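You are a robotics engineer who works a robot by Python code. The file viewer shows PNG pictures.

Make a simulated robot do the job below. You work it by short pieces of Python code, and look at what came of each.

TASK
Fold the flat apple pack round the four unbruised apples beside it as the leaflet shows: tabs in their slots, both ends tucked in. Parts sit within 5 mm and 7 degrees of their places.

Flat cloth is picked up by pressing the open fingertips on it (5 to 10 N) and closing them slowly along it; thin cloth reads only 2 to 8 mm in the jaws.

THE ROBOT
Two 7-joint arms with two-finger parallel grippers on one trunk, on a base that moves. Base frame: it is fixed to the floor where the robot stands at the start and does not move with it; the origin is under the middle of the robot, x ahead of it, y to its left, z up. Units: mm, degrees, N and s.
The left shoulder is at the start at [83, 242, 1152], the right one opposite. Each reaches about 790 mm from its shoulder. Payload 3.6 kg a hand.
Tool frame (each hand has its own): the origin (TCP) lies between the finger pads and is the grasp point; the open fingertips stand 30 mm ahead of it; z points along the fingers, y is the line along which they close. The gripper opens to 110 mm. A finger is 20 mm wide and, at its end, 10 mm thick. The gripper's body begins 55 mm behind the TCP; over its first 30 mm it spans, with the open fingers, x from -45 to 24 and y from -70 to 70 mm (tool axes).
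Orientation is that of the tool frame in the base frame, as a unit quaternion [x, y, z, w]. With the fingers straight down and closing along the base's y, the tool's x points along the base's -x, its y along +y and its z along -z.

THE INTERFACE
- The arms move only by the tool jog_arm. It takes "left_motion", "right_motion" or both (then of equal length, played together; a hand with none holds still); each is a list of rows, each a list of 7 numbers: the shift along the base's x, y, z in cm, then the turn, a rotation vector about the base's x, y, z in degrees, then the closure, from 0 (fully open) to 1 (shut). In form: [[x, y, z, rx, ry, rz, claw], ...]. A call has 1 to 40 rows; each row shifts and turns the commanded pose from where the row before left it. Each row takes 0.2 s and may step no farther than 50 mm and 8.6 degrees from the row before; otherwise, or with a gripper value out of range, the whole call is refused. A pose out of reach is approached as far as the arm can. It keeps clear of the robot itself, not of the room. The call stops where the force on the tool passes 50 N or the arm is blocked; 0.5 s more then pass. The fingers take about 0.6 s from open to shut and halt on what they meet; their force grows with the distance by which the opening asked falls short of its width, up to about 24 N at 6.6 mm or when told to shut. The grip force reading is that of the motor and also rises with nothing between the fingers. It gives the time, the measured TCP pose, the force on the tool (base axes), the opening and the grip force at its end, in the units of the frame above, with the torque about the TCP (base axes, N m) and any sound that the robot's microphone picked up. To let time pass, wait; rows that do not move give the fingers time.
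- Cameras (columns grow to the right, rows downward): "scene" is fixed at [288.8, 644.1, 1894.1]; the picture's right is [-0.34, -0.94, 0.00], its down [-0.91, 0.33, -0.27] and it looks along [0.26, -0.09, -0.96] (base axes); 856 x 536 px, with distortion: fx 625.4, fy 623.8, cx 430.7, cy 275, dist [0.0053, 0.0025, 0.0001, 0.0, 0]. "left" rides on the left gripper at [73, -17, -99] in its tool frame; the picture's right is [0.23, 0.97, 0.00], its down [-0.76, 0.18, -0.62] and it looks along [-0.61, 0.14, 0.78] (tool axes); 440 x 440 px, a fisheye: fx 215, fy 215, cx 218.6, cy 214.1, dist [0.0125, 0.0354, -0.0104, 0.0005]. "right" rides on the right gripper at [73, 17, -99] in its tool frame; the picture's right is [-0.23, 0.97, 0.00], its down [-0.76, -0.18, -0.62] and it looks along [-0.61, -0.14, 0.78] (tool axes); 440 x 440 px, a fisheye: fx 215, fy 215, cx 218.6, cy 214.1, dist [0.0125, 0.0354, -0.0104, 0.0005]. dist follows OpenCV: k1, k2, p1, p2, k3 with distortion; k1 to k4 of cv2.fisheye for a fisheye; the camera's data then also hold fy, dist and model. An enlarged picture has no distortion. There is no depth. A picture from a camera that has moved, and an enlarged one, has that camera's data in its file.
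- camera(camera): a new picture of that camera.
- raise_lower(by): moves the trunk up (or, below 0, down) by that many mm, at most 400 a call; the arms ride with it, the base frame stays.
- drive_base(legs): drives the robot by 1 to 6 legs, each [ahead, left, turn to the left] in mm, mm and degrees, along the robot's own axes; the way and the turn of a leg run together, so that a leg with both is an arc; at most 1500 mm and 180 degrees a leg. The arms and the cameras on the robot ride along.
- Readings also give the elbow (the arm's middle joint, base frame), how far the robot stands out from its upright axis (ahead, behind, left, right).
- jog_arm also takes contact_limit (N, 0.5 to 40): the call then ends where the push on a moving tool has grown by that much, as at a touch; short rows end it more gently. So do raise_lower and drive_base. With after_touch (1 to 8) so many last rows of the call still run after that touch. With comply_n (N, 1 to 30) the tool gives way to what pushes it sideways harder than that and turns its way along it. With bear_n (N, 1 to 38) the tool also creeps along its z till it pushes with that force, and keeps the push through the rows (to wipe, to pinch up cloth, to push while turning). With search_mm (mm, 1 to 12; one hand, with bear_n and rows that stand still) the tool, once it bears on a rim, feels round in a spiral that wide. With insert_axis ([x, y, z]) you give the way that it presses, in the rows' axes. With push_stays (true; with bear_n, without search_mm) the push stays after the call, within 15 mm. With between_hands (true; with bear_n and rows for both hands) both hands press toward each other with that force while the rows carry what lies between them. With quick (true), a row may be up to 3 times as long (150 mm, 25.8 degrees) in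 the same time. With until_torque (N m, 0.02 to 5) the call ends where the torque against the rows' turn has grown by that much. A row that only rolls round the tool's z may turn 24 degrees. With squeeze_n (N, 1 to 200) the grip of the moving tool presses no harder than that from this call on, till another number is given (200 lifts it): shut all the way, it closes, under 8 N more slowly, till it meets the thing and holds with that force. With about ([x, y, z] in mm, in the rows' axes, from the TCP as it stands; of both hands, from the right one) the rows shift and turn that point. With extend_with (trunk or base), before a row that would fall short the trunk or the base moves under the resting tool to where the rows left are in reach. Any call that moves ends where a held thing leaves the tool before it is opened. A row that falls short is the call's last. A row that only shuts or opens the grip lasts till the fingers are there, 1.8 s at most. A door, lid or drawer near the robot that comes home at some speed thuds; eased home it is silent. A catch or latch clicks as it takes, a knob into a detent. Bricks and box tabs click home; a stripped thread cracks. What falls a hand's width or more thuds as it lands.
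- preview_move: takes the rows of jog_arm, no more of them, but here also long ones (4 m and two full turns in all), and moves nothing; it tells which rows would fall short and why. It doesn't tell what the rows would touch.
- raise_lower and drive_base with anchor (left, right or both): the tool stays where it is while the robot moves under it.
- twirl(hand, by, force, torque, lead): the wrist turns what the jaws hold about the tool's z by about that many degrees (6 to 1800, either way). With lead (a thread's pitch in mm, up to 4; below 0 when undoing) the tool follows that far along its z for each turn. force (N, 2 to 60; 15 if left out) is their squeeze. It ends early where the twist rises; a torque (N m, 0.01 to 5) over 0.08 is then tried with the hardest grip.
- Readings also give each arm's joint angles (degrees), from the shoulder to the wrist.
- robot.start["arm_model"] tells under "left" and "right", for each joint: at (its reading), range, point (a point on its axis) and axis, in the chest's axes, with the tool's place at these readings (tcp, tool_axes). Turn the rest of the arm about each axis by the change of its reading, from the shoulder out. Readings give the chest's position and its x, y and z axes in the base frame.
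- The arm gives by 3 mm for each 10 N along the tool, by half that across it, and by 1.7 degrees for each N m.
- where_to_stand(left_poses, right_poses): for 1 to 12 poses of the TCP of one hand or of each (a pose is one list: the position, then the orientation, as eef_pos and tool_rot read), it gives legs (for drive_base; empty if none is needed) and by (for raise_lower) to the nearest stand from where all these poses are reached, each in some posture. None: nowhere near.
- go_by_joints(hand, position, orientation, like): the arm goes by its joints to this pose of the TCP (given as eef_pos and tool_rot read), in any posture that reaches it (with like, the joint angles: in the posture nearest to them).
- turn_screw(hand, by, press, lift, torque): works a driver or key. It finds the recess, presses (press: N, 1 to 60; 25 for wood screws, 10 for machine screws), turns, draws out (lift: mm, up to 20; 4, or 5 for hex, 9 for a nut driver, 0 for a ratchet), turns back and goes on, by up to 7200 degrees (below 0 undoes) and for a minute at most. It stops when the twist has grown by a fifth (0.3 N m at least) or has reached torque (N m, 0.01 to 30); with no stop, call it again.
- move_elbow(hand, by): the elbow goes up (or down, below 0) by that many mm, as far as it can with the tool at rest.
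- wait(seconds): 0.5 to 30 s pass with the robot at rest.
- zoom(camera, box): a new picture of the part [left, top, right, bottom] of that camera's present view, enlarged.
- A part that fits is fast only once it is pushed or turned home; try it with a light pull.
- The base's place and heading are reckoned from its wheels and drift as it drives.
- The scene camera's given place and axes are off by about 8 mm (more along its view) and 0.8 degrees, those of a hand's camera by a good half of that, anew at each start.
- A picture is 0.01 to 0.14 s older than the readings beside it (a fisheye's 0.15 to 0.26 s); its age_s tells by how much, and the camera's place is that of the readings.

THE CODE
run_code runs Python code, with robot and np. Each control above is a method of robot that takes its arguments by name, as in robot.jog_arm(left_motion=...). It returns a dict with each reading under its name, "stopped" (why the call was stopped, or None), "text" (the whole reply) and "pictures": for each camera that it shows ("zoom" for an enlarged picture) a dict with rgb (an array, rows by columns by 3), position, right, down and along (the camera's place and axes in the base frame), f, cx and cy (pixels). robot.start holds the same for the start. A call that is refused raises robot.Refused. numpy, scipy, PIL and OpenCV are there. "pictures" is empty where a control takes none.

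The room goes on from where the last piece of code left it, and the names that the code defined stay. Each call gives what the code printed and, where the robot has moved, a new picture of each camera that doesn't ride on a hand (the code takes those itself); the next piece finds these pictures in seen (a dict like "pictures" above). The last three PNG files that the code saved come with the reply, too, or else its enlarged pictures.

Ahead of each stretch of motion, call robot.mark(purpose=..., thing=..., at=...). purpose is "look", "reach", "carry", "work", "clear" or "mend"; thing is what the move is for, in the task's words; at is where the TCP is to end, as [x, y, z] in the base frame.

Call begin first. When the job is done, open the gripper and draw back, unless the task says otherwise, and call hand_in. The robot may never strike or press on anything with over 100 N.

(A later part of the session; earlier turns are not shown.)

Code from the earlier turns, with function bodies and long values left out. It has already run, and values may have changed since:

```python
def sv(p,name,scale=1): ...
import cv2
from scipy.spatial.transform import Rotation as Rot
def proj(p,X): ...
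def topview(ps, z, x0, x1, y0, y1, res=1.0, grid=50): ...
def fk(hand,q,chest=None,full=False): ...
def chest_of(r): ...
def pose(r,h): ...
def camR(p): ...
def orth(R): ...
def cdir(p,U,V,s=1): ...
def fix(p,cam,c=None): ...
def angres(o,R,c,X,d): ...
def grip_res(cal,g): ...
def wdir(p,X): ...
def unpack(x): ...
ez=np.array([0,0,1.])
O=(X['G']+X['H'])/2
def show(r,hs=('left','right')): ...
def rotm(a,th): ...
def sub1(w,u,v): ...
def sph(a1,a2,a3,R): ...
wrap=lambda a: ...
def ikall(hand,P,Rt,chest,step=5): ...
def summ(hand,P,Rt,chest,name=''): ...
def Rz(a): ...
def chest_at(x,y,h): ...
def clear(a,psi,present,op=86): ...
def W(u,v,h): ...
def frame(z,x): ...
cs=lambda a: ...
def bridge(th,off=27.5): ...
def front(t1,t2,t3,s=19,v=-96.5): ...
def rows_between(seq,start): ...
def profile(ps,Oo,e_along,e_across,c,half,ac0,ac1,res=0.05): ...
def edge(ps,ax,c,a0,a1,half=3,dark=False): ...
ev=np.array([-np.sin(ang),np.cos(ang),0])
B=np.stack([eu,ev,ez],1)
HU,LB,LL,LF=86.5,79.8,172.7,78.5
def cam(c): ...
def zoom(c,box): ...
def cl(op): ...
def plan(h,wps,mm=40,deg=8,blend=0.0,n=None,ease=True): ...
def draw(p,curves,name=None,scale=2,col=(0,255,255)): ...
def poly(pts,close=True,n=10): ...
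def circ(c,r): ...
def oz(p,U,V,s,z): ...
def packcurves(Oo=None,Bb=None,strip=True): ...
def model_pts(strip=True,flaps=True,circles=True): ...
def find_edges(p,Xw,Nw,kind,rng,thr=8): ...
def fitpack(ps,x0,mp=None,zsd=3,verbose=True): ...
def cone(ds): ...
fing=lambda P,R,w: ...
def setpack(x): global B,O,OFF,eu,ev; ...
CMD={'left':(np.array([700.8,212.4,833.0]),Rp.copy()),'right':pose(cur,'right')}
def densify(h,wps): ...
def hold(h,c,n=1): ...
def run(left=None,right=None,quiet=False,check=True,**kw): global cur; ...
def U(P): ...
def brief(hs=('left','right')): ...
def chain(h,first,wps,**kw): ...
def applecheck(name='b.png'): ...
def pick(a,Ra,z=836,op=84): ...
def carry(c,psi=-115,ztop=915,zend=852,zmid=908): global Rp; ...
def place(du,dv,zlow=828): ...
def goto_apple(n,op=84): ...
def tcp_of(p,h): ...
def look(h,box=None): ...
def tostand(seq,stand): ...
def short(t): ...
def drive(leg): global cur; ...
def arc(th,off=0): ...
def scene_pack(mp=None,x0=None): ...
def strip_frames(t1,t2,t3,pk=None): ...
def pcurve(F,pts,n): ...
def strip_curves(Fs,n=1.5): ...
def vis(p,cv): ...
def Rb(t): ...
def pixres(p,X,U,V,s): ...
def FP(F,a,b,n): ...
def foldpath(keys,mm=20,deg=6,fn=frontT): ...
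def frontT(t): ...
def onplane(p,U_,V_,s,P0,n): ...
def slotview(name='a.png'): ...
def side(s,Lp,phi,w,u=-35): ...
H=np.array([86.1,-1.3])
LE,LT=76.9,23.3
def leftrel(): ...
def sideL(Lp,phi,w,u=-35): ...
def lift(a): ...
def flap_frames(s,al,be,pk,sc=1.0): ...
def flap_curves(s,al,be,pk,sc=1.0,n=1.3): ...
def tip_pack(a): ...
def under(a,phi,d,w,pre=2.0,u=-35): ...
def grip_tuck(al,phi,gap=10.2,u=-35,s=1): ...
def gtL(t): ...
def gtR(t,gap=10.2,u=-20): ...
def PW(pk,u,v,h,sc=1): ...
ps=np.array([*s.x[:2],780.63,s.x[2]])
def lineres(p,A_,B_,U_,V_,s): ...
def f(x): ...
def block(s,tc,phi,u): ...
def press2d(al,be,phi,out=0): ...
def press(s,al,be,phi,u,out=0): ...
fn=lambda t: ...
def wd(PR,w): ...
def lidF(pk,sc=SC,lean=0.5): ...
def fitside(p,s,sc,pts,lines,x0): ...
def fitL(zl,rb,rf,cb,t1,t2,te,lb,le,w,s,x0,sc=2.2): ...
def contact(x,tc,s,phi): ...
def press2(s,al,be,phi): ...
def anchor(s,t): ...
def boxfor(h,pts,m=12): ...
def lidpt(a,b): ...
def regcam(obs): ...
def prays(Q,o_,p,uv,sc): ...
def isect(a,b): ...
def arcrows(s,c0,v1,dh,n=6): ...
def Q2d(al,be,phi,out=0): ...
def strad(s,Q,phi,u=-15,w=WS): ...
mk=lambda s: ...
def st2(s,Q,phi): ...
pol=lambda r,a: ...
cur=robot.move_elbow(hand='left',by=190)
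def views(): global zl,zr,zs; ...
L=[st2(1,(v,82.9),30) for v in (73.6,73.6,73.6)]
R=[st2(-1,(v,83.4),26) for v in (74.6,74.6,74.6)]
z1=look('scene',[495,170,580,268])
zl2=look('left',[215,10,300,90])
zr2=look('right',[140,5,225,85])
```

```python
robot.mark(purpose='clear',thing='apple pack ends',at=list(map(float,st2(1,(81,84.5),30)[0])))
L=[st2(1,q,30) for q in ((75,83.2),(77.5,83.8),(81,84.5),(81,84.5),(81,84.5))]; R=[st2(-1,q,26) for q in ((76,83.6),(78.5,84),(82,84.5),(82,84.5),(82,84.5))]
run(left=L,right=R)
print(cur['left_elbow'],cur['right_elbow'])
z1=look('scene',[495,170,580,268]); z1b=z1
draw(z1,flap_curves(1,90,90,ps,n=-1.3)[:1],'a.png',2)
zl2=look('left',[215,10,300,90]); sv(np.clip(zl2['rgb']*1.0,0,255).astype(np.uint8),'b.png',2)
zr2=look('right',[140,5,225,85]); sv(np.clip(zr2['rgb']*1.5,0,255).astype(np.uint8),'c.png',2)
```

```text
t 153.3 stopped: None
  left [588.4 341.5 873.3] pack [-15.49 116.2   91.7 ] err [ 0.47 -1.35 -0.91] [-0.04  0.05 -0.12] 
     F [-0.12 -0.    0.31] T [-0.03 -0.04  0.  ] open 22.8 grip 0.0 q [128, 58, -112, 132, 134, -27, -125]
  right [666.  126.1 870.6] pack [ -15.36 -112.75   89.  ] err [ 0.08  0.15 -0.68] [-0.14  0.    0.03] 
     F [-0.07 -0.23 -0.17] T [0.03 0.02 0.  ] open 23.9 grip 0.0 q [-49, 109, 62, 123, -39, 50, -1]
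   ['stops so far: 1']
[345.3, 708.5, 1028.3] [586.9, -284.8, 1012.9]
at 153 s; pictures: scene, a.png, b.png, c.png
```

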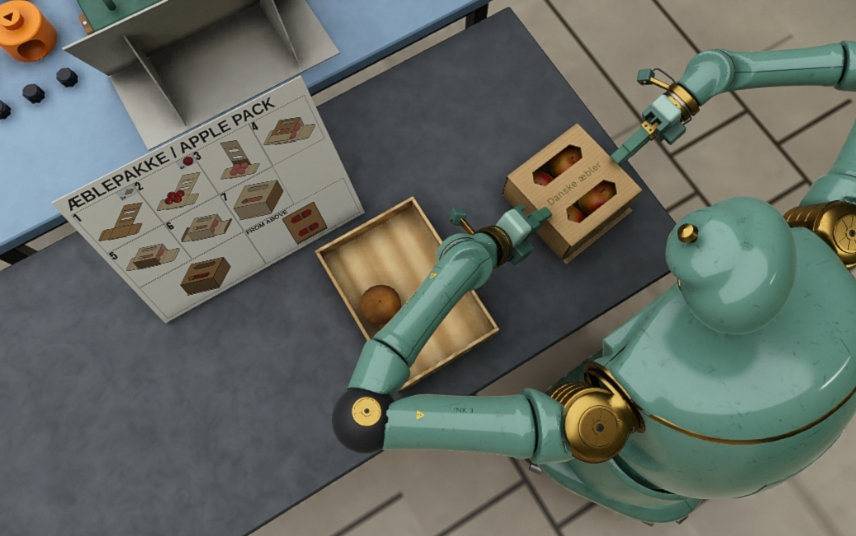

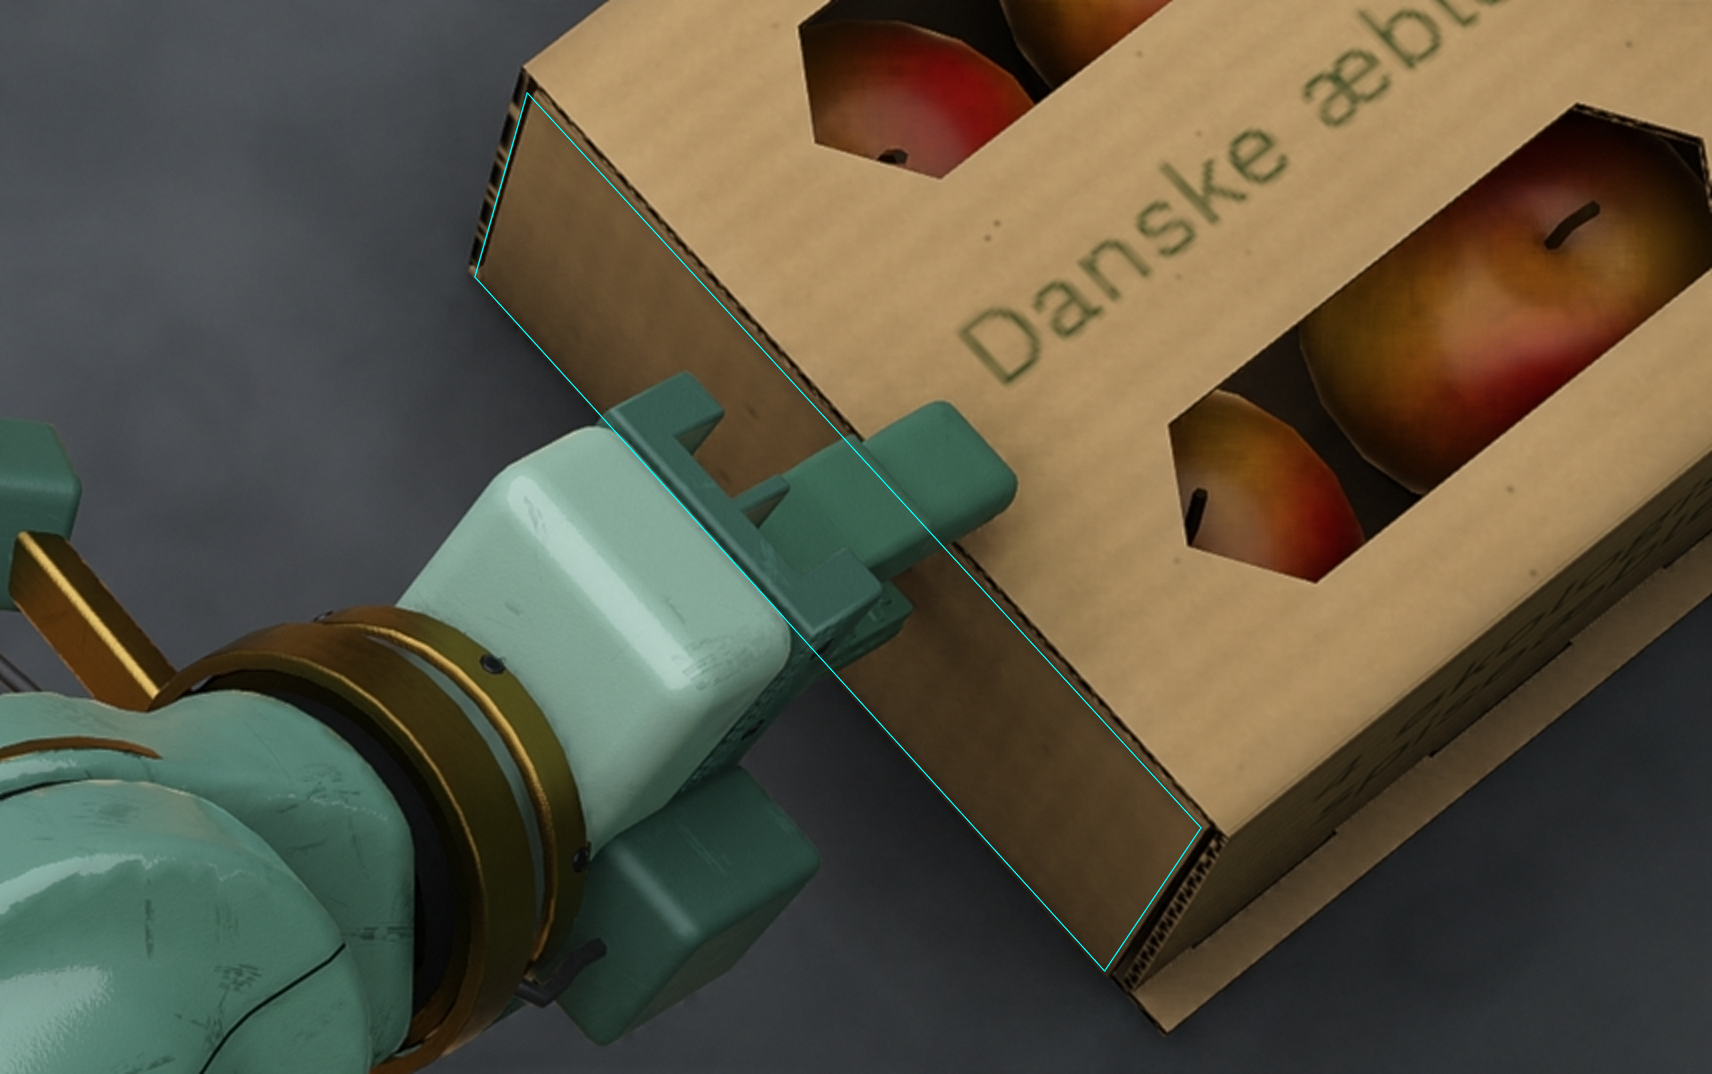

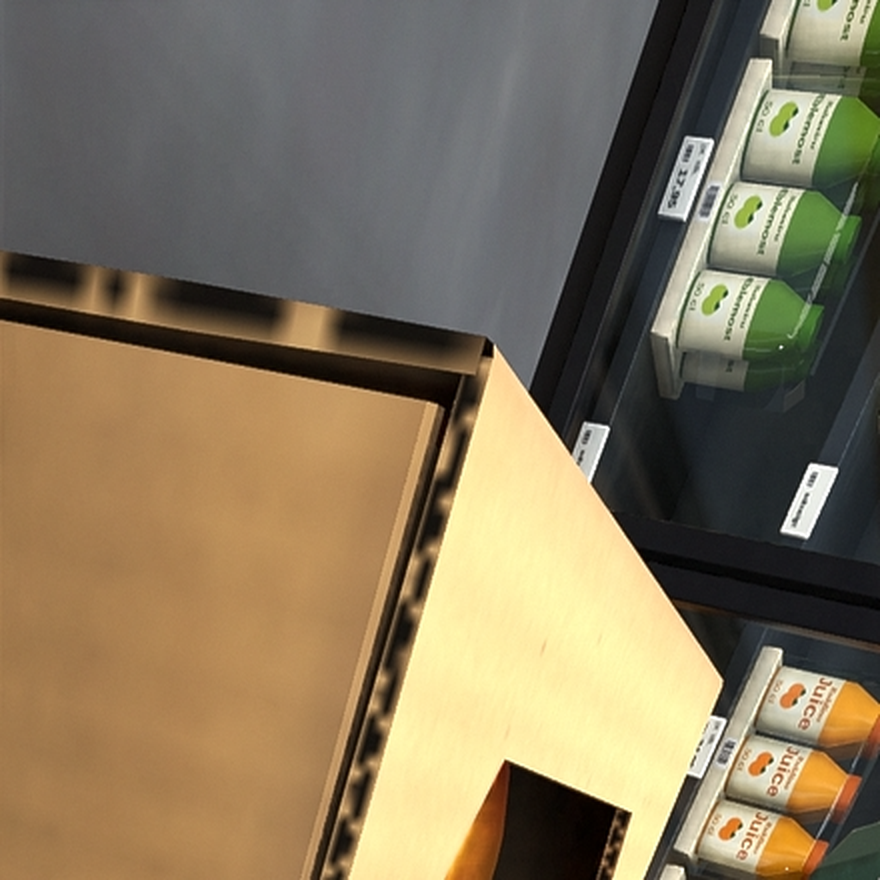

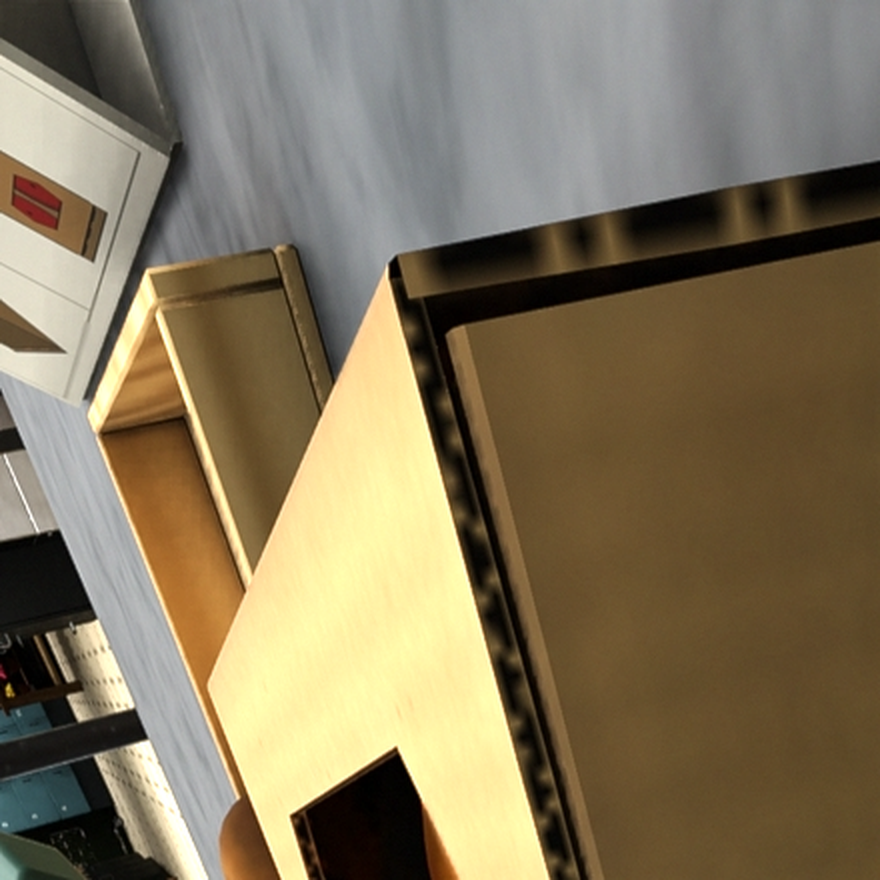

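```python
zl=look('left',[150,15,330,245]); sv(zl,'a.png',3)
zr=look('right',[110,5,290,245]); sv(np.clip(zr['rgb']*1.5,0,255).astype(np.uint8),'b.png',3)
slotview('c.png');
```

```text
at 153 s; pictures: a.png, b.png, c.png
```

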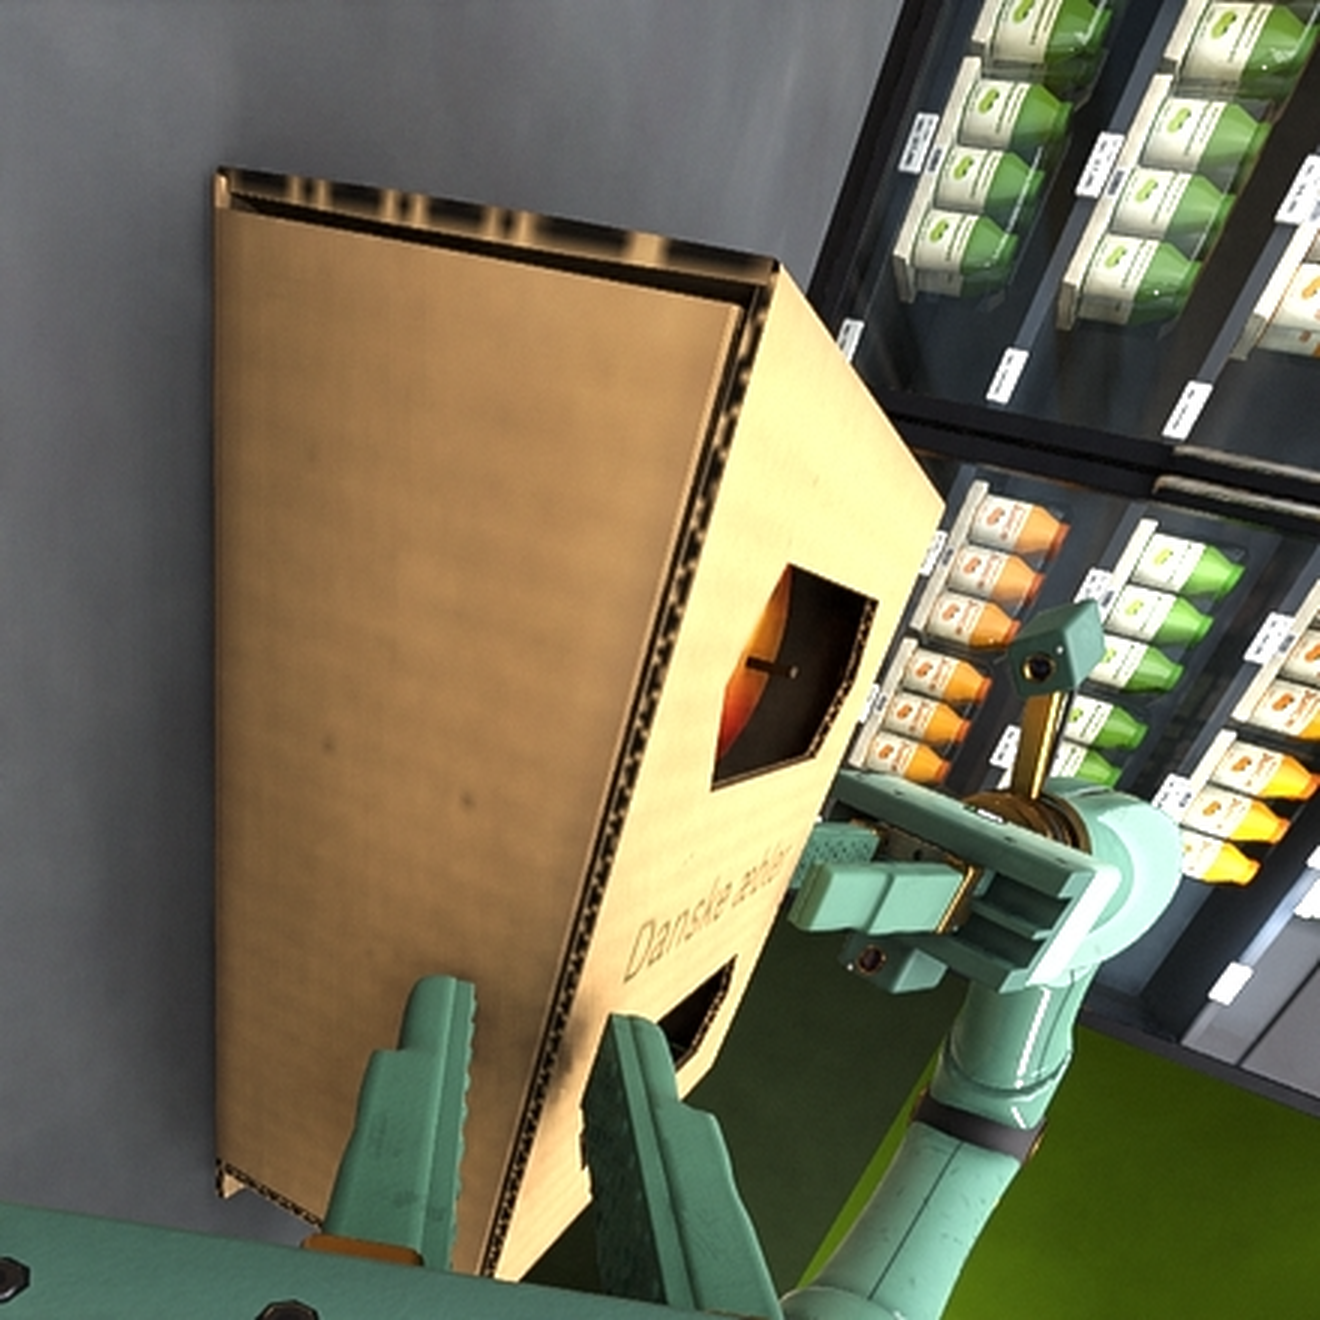

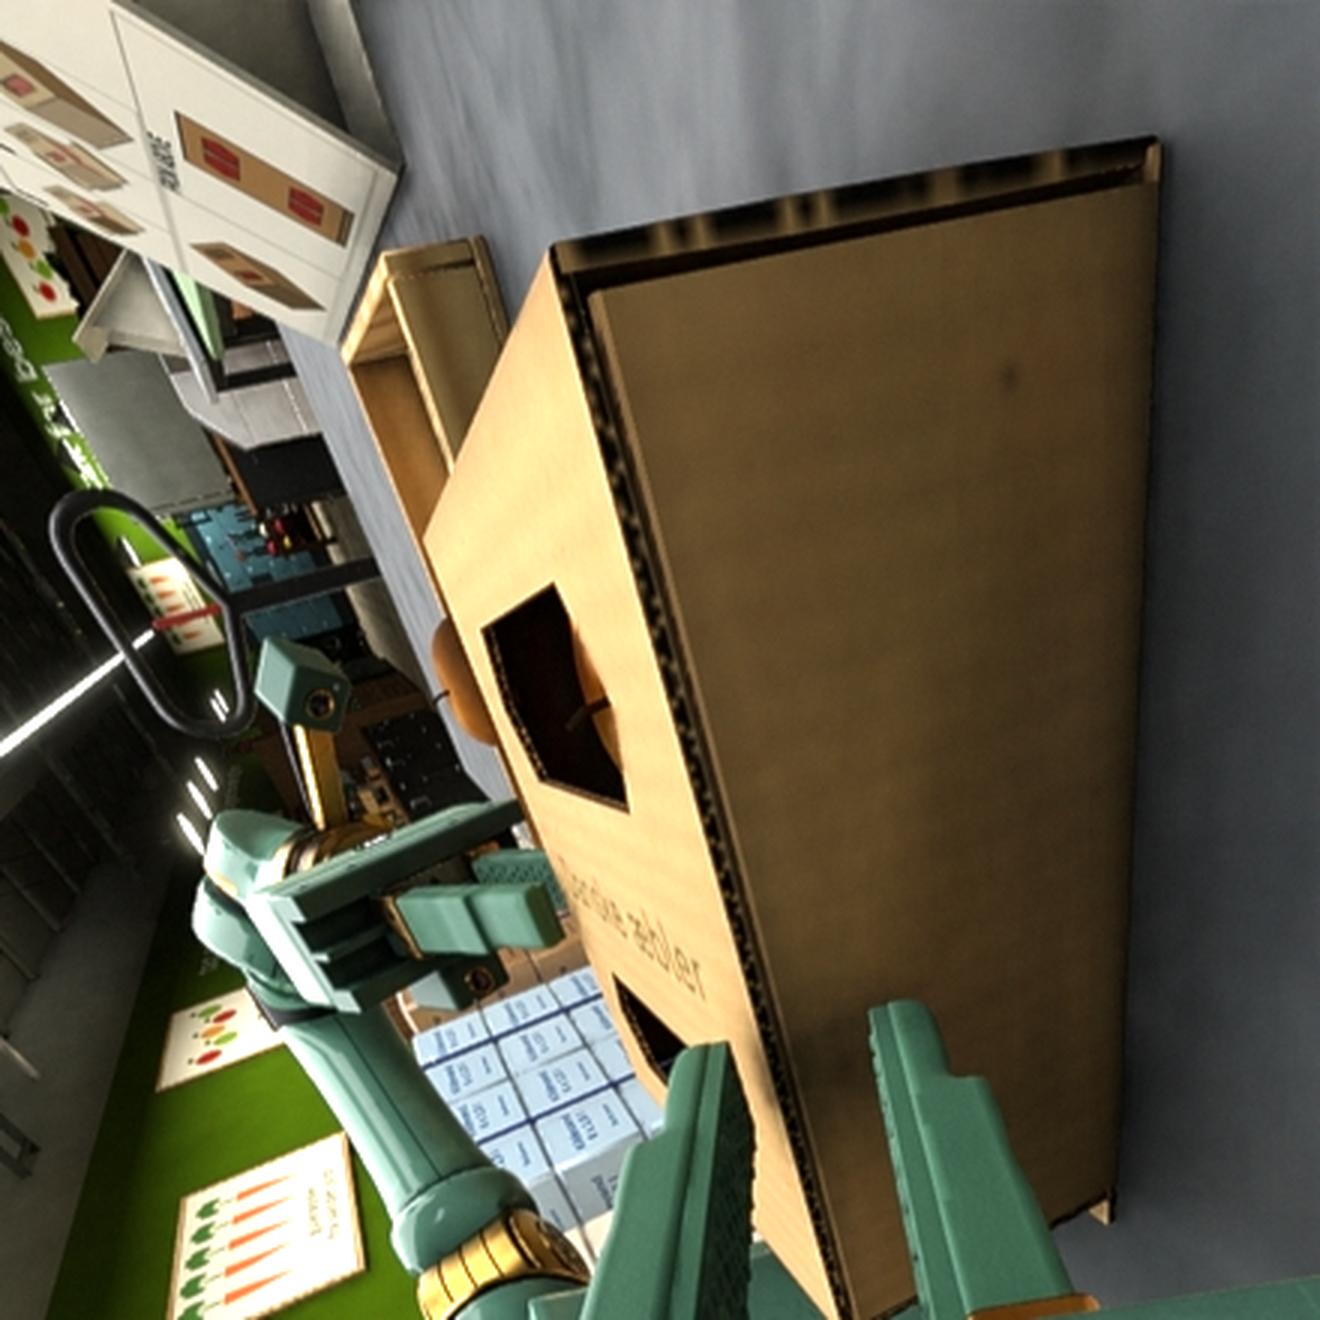

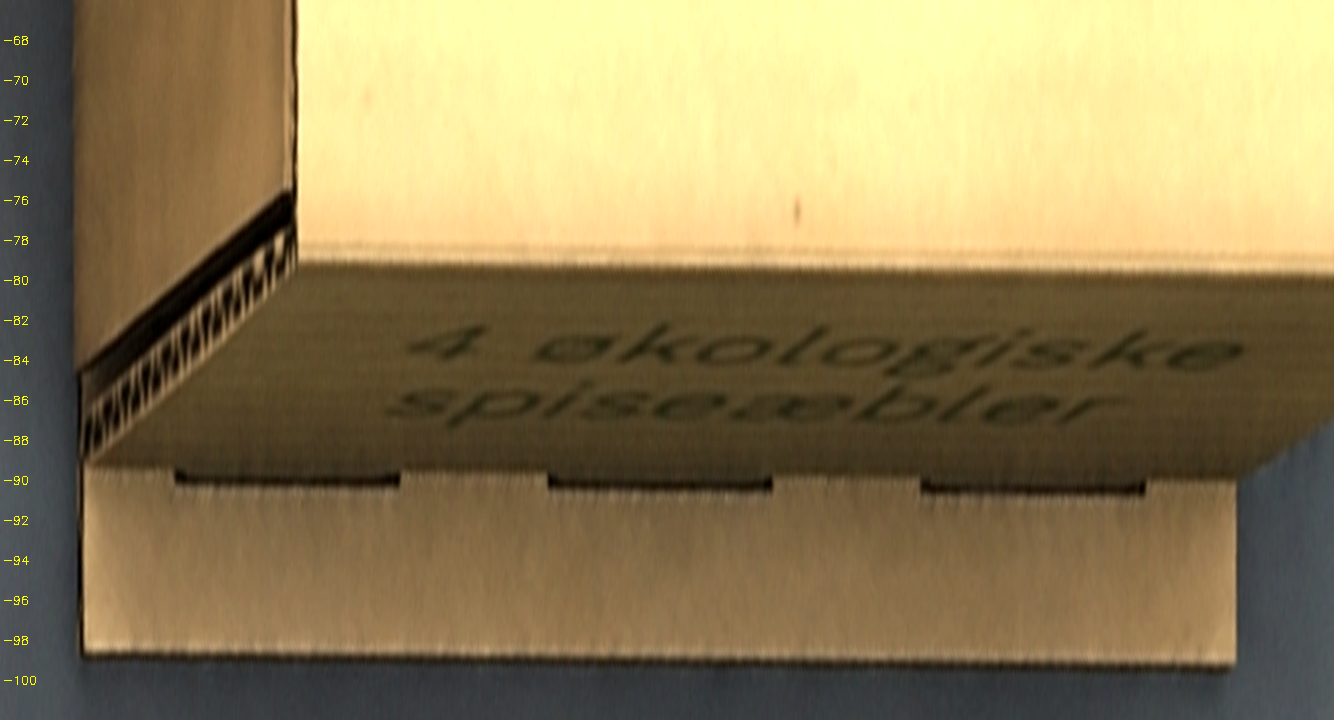

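```python
from scipy.optimize import least_squares
def fit_end(z,s,px,top,bot):
    px=(np.array(px)+.5)/3-.5; top=(np.array(top)+.5)/3-.5; bot=(np.array(bot)+.5)/3-.5
    X=np.array([(HU+.7,s*86.0,79.2),(HU+.7,-s*86.0,79.2),(-98.7,s*86.1,-2.6),(HU,s*86.1,-2.6)])
    def T(x,X): return O+ (B@(Rot.from_rotvec(np.radians(x[3:6])).as_matrix()@np.atleast_2d(X).T+x[:3,None])).T
    r=least_squares(lambda x:np.concatenate([(proj(z,T(x,X))-px).ravel()/0.5,x[:3]/5,x[3:]/0.8]),np.zeros(6))
    print('pose',r.x.round(1),'res',(r.fun[:8]*0.5).round(1))
    def f(y):
        a=y[0]; p=H+LE*cs(a)-1.3*cs(a+90); q=H-1.3*cs(a+90)
        return np.concatenate([proj(z,T(r.x,[y[1],s*p[0],p[1]]))[0]-top,proj(z,T(r.x,[y[1],s*q[0],q[1]]))[0]-bot])
    e=least_squares(f,[90,83.3]); print('alpha,u',e.x.round(1),e.fun.round(1),'top offset mm',round(LE*np.cos(np.radians(e.x[0])),1))
print(HU)
fit_end(zl,1,[(779,266),(944,503),(218,1197),(215,178)],(730,305),(220,207))
fit_end(zr,-1,[(548,251),(424,543),(1112,1223),(1162,144)],(603,291),(1156,181))
```

```text
86.5
pose [-3.1 -0.2  2.   0.2 -0.2 -0. ] res [-0.5  0.2 -0.  -0.2  0.2  0.7  0.5 -0.5]
alpha,u [89.9 83.4] [ 0.1 -0.  -1.1  0.1] top offset mm 0.2
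pose [-3.7  3.2  1.   0.  -0.4  0.1] res [ 0.5  0.  -0.1 -1.3  1.3  1.2 -1.1  0. ]
alpha,u [89.1 83.2] [-0.1 -0.   0.5  0.1] top offset mm 1.2
at 153 s; pictures: none, as the robot has not moved
```

```python
wl=[(CMD['left'][0]+25*ev+18*ez,CMD['left'][1],cl(40)),(CMD['left'][0]+70*ev+105*ez,CMD['left'][1],0.0)]
wr=[(CMD['right'][0]-25*ev+18*ez,CMD['right'][1],cl(40)),(CMD['right'][0]-70*ev+105*ez,CMD['right'][1],0.0)]
robot.mark(purpose='clear',thing='apple pack',at=list(map(float,wl[-1][0])))
L=plan('left',wl,n=6,blend=0.4); R=plan('right',wr,n=6,blend=0.4)
run(left=L,right=R)
print(cur['left_elbow'],cur['right_elbow'])
zs=look('scene',[485,110,675,280]); sv(zs,'c.png',1.5); zs_after=zs
pl_=robot.camera(camera='left')['pictures']['left']; pr_=robot.camera(camera='right')['pictures']['right']
sv(pl_,'a.png',2); sv(pr_,'b.png',2)
```

```text
t 154.9 stopped: None
  left [565.3 407.  978.1] pack [-15.06 185.65 196.5 ] err [ 0.9  -1.9  -1.11] [-0.04  0.05 -0.12] 
     F [ 1.28 -0.57 -0.5 ] T [ 0.02 -0.01 -0.01] open 110.3 grip 0.1 q [139, 72, -102, 129, 157, -53, -120]
  right [688.8  59.4 976.6] pack [ -16.48 -183.23  195.  ] err [-1.04 -0.33  0.32] [-0.28  0.12  0.09] 
     F [0.32 0.31 0.  ] T [-0.02  0.03 -0.01] open 109.6 grip 0.0 q [-34, 101, 65, 115, -44, 76, 0]
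   ['stops so far: 1']
[274.7, 724.5, 1037.9] [548.5, -309.1, 1024.7]
at 155 s; pictures: scene, c.png, a.png, b.png
```

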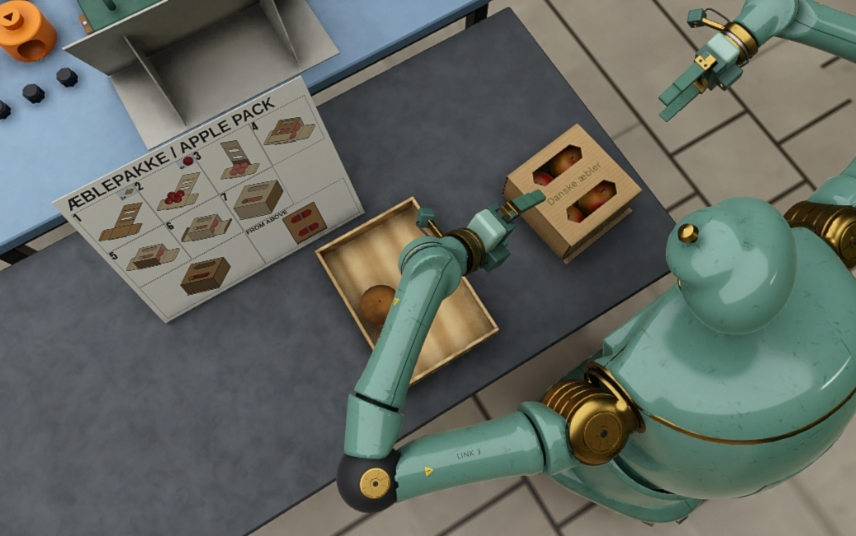

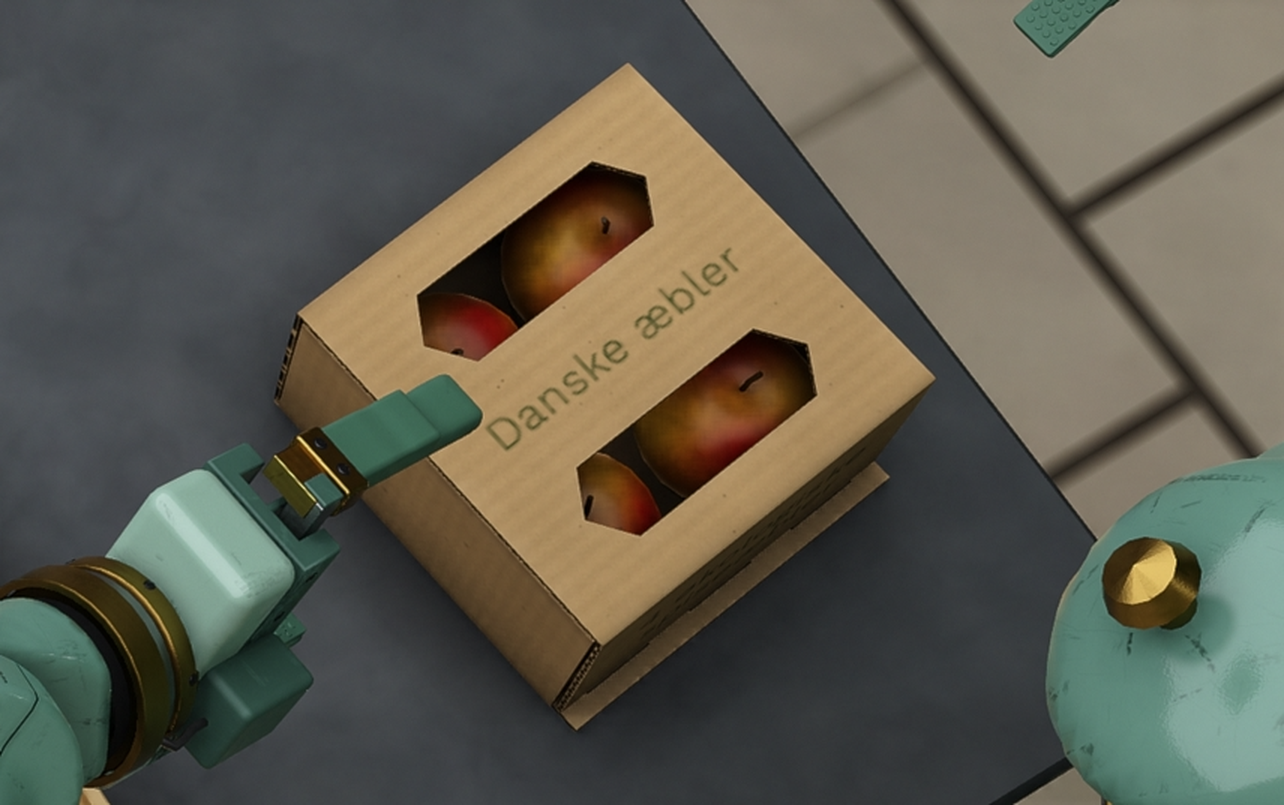

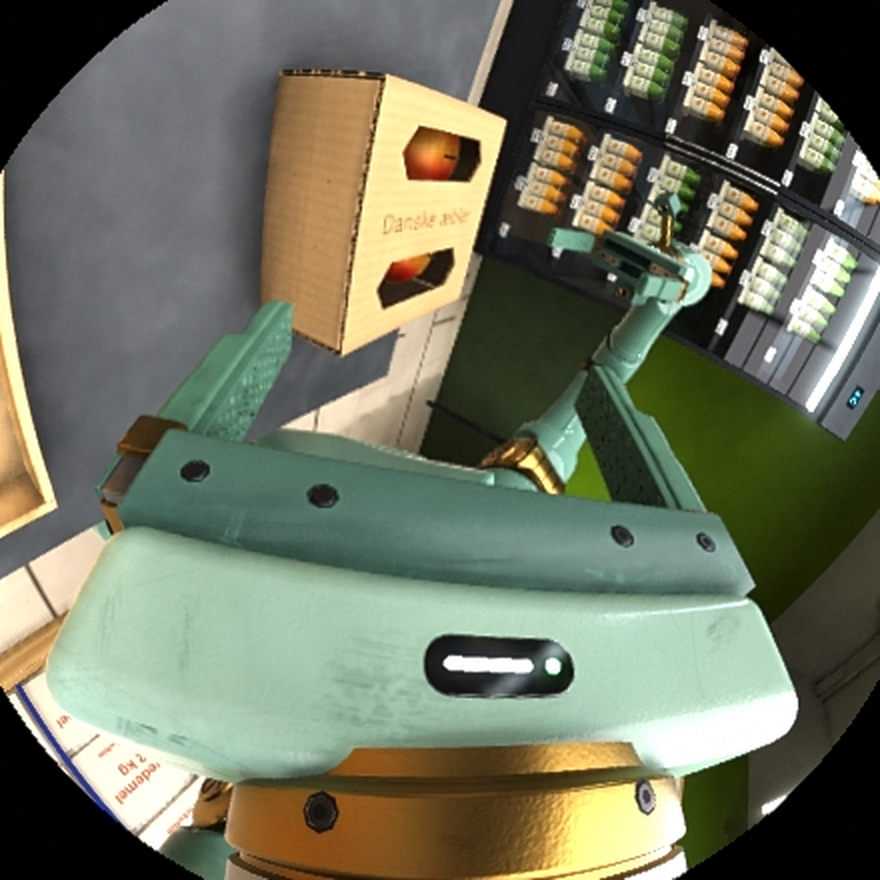

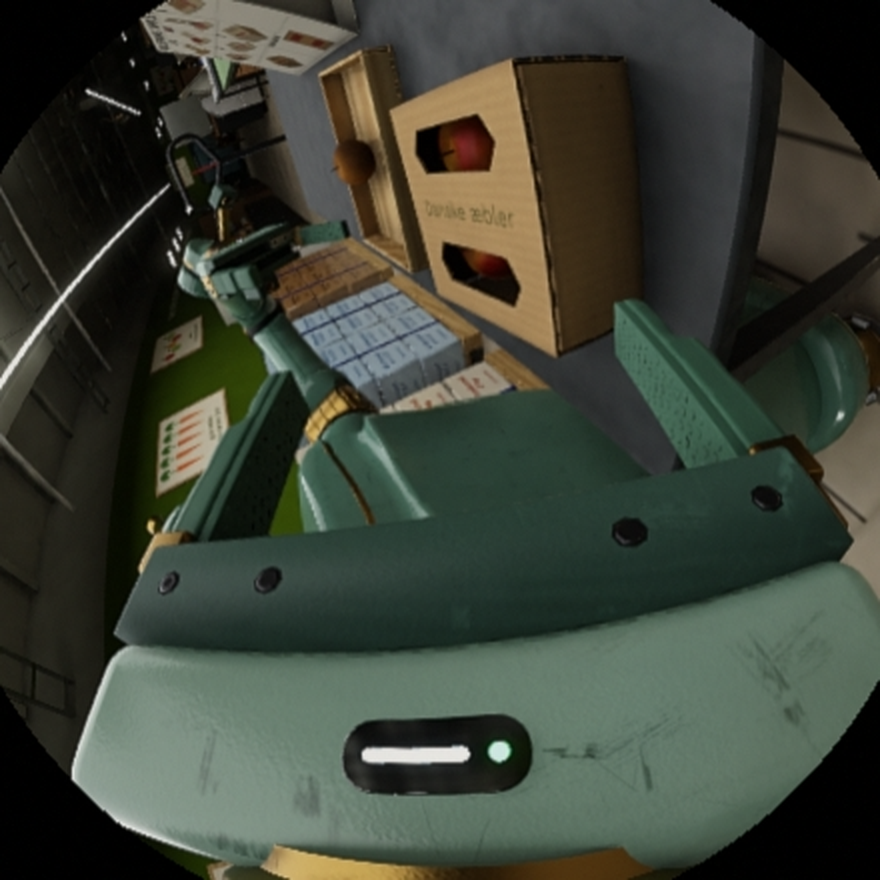

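```python
a0=look('left',[125,25,260,185]); b0=look('right',[190,20,330,185])
cur=robot.wait(seconds=3); brief()
a1=look('left',[125,25,260,185]); b1=look('right',[190,20,330,185])
g=lambda z,k=1:np.clip(z['rgb']*k,0,255).astype(np.uint8)
sv(np.vstack([np.hstack([g(a0),g(a1)]),np.hstack([g(b0,1.6),g(b1,1.6)])]),'a.png',1.6)
for x,y in ((a0,a1),(b0,b1)):
    gx,gy=[cv2.GaussianBlur(cv2.cvtColor(z['rgb'],cv2.COLOR_RGB2GRAY).astype(np.float32),(0,0),1) for z in (x,y)]
    print('max diff',np.abs(gx/gx.mean()-gy/gy.mean()).max()*gx.mean())
lf=look('scene',[50,70,370,330]); sv(lf,'b.png',1.8)
s0=robot.start['pictures']['scene']['rgb']; s1=robot.camera(camera='scene')['pictures']['scene']['rgb']
sv(np.vstack([s0,s1]),'c.png',1.3)
```

```text
t 157.9 stopped: None
  left [565.4 406.7 977.7] pack [-15.07 185.33 196.1 ] err [ 0.89 -2.21 -1.51] [-0.04  0.09 -0.28] 
     F [-0.06 -0.15 -0.02] T [0.03 0.01 0.01] open 110.3 grip 0.0 q [139, 72, -102, 129, 157, -53, -120]
  right [688.9  59.7 976.3] pack [ -16.28 -182.99  194.7 ] err [-0.85 -0.08  0.02] [-0.22  0.11  0.1 ] 
     F [0.02 0.03 0.07] T [ 0.    0.   -0.02] open 109.6 grip 0.1 q [-34, 101, 65, 115, -44, 76, 0]
   ['stops so far: 1']
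max diff 99.17329
max diff 131.70677
at 158 s; pictures: scene, a.png, b.png, c.png
```

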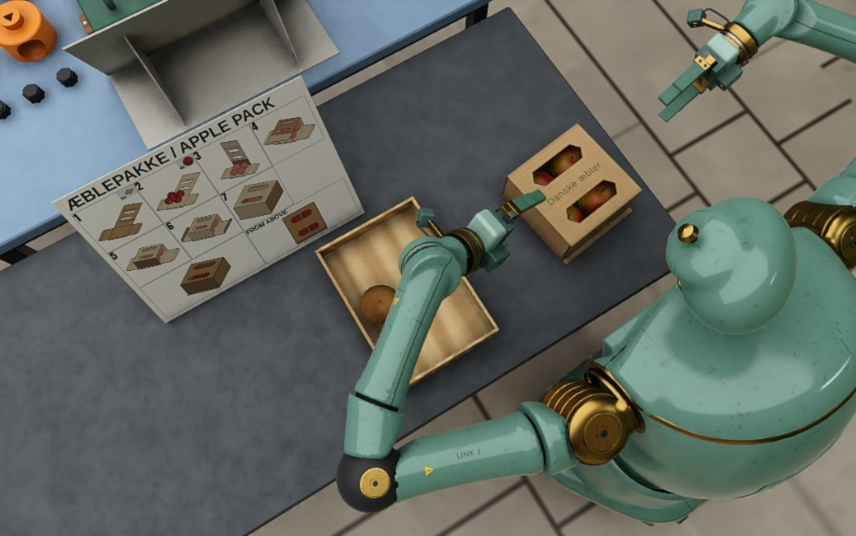

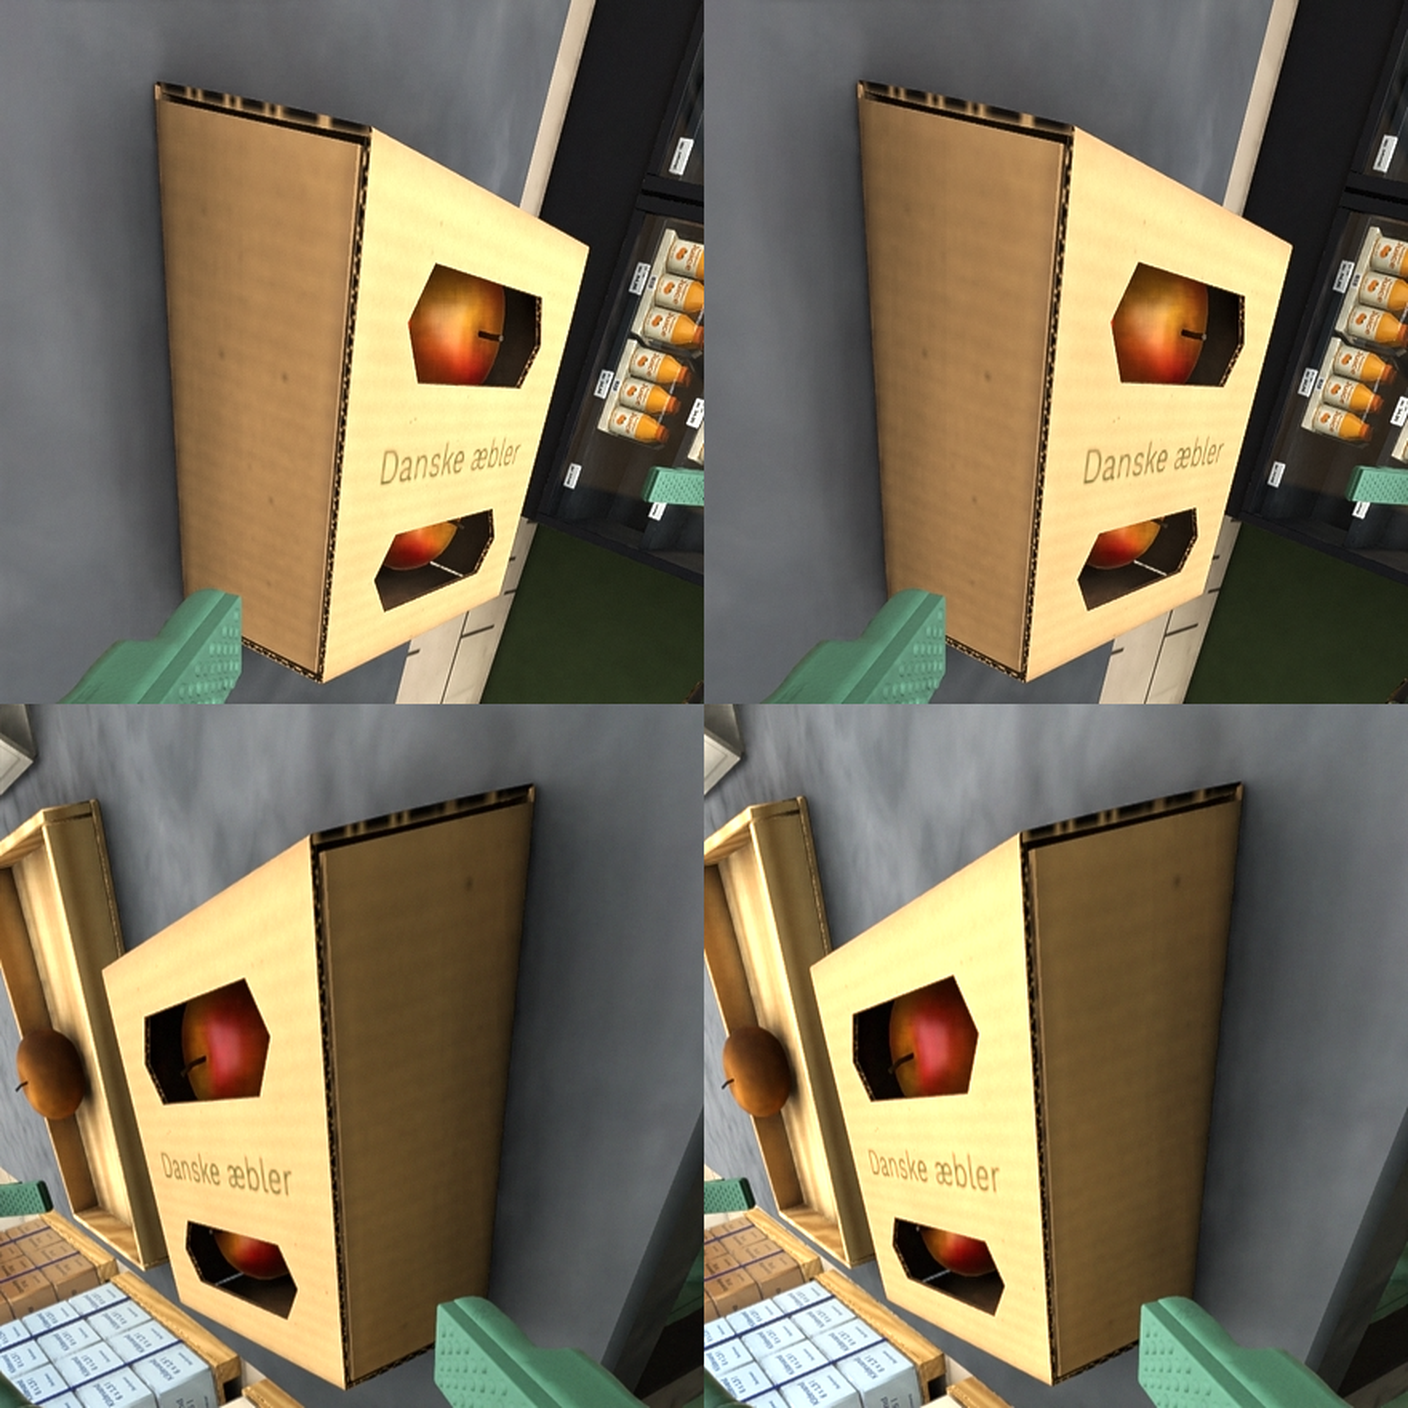

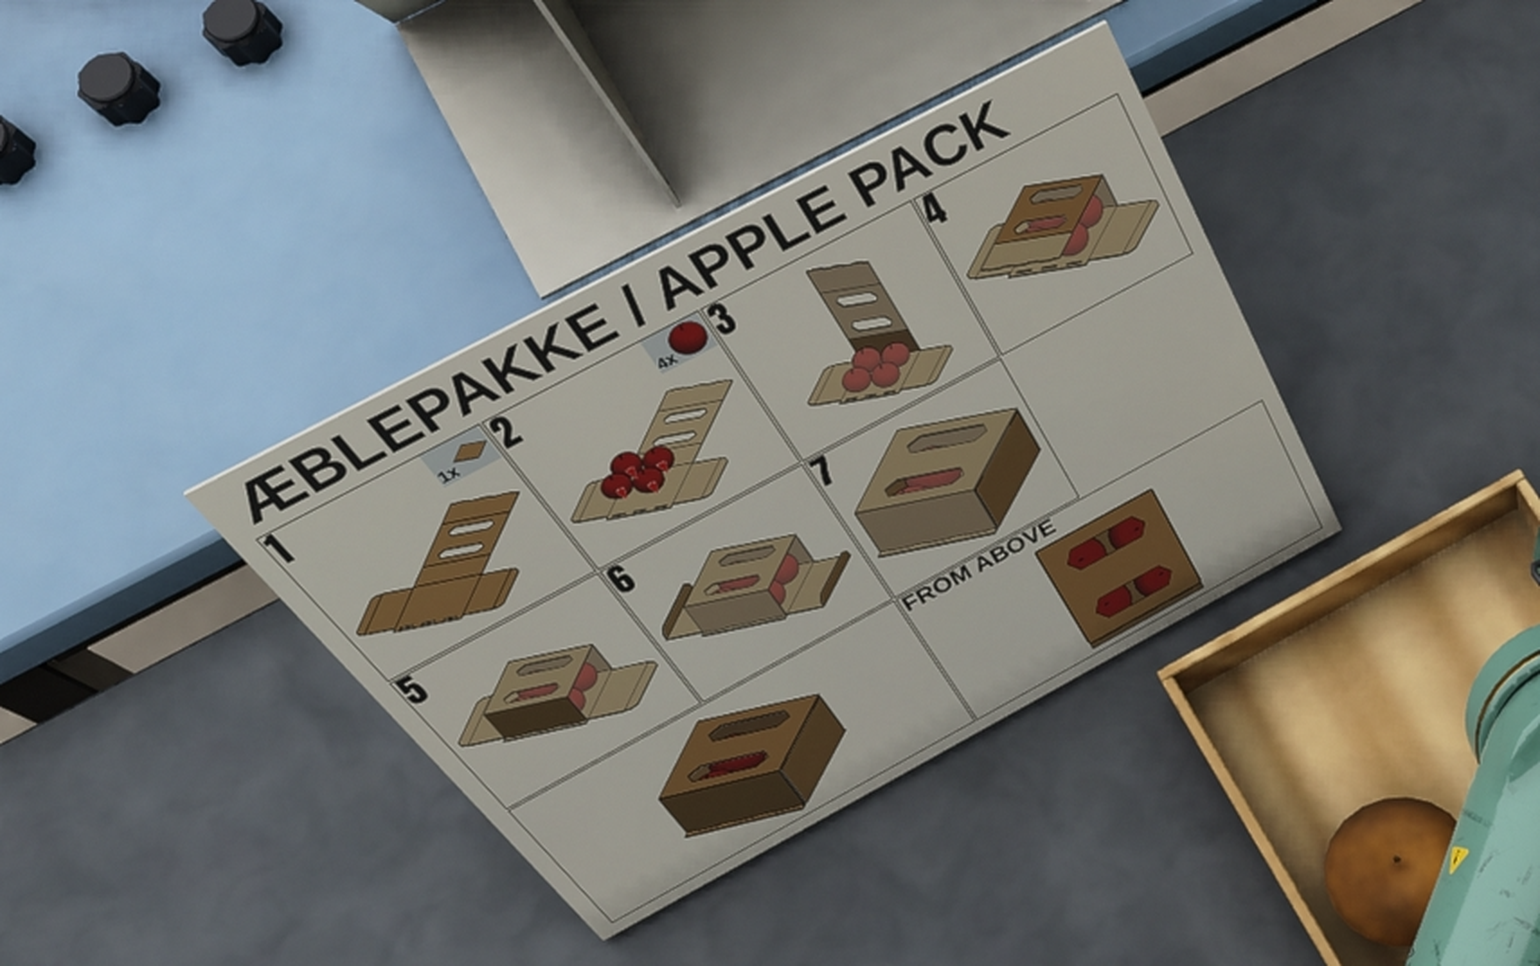

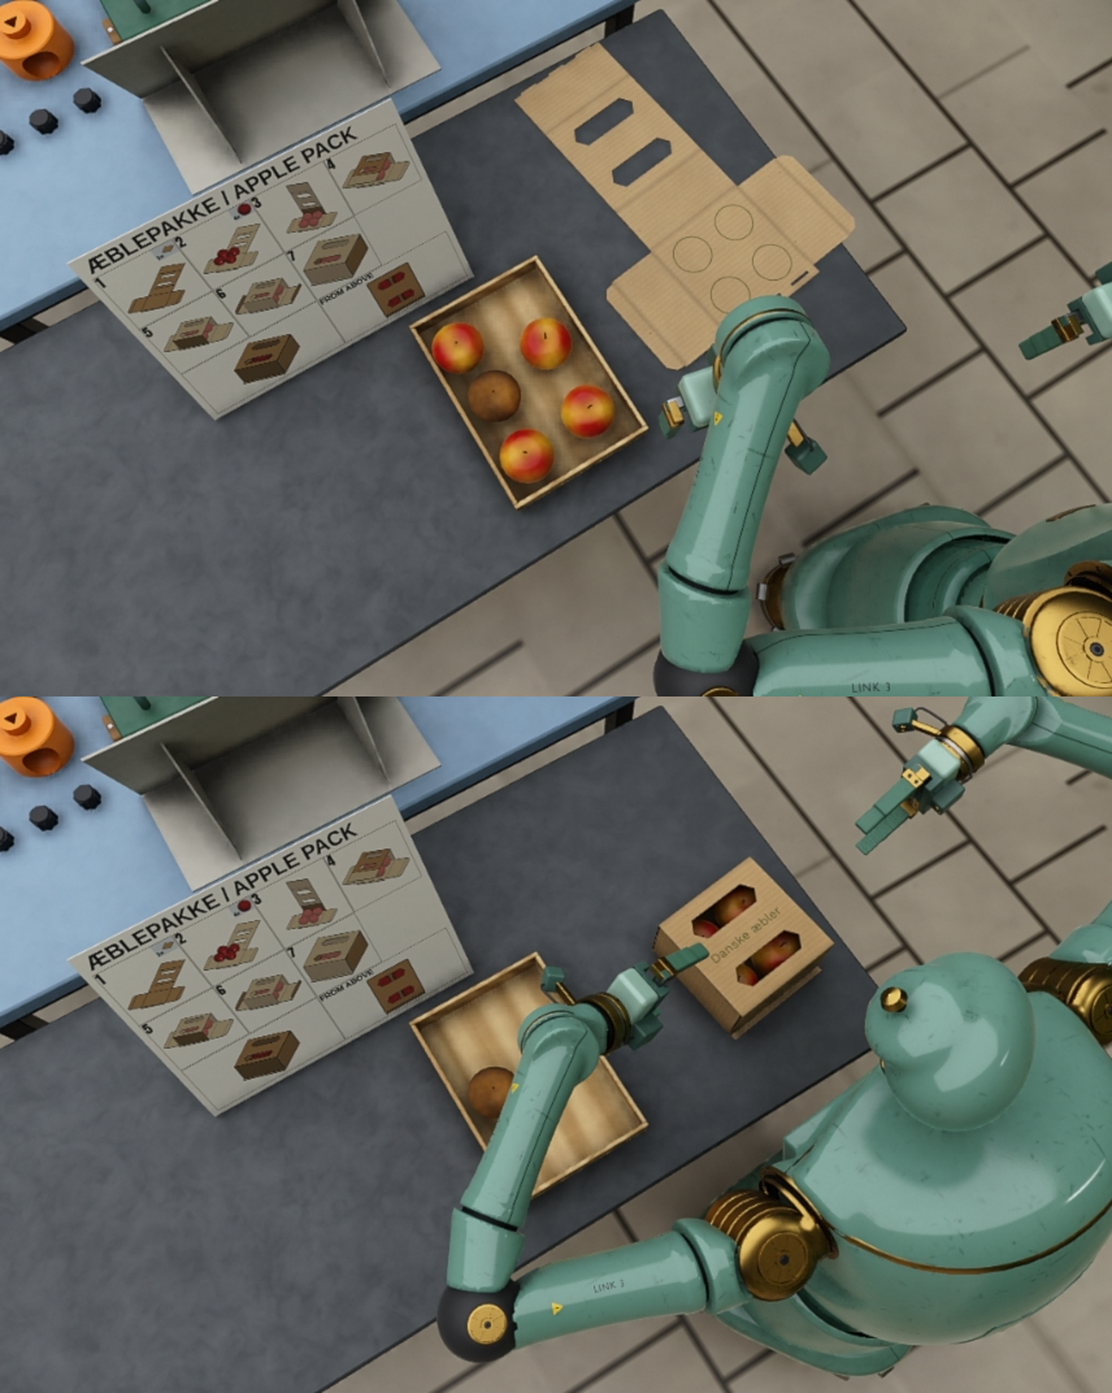

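Request:
hand_in()

```text
Handed in.
```

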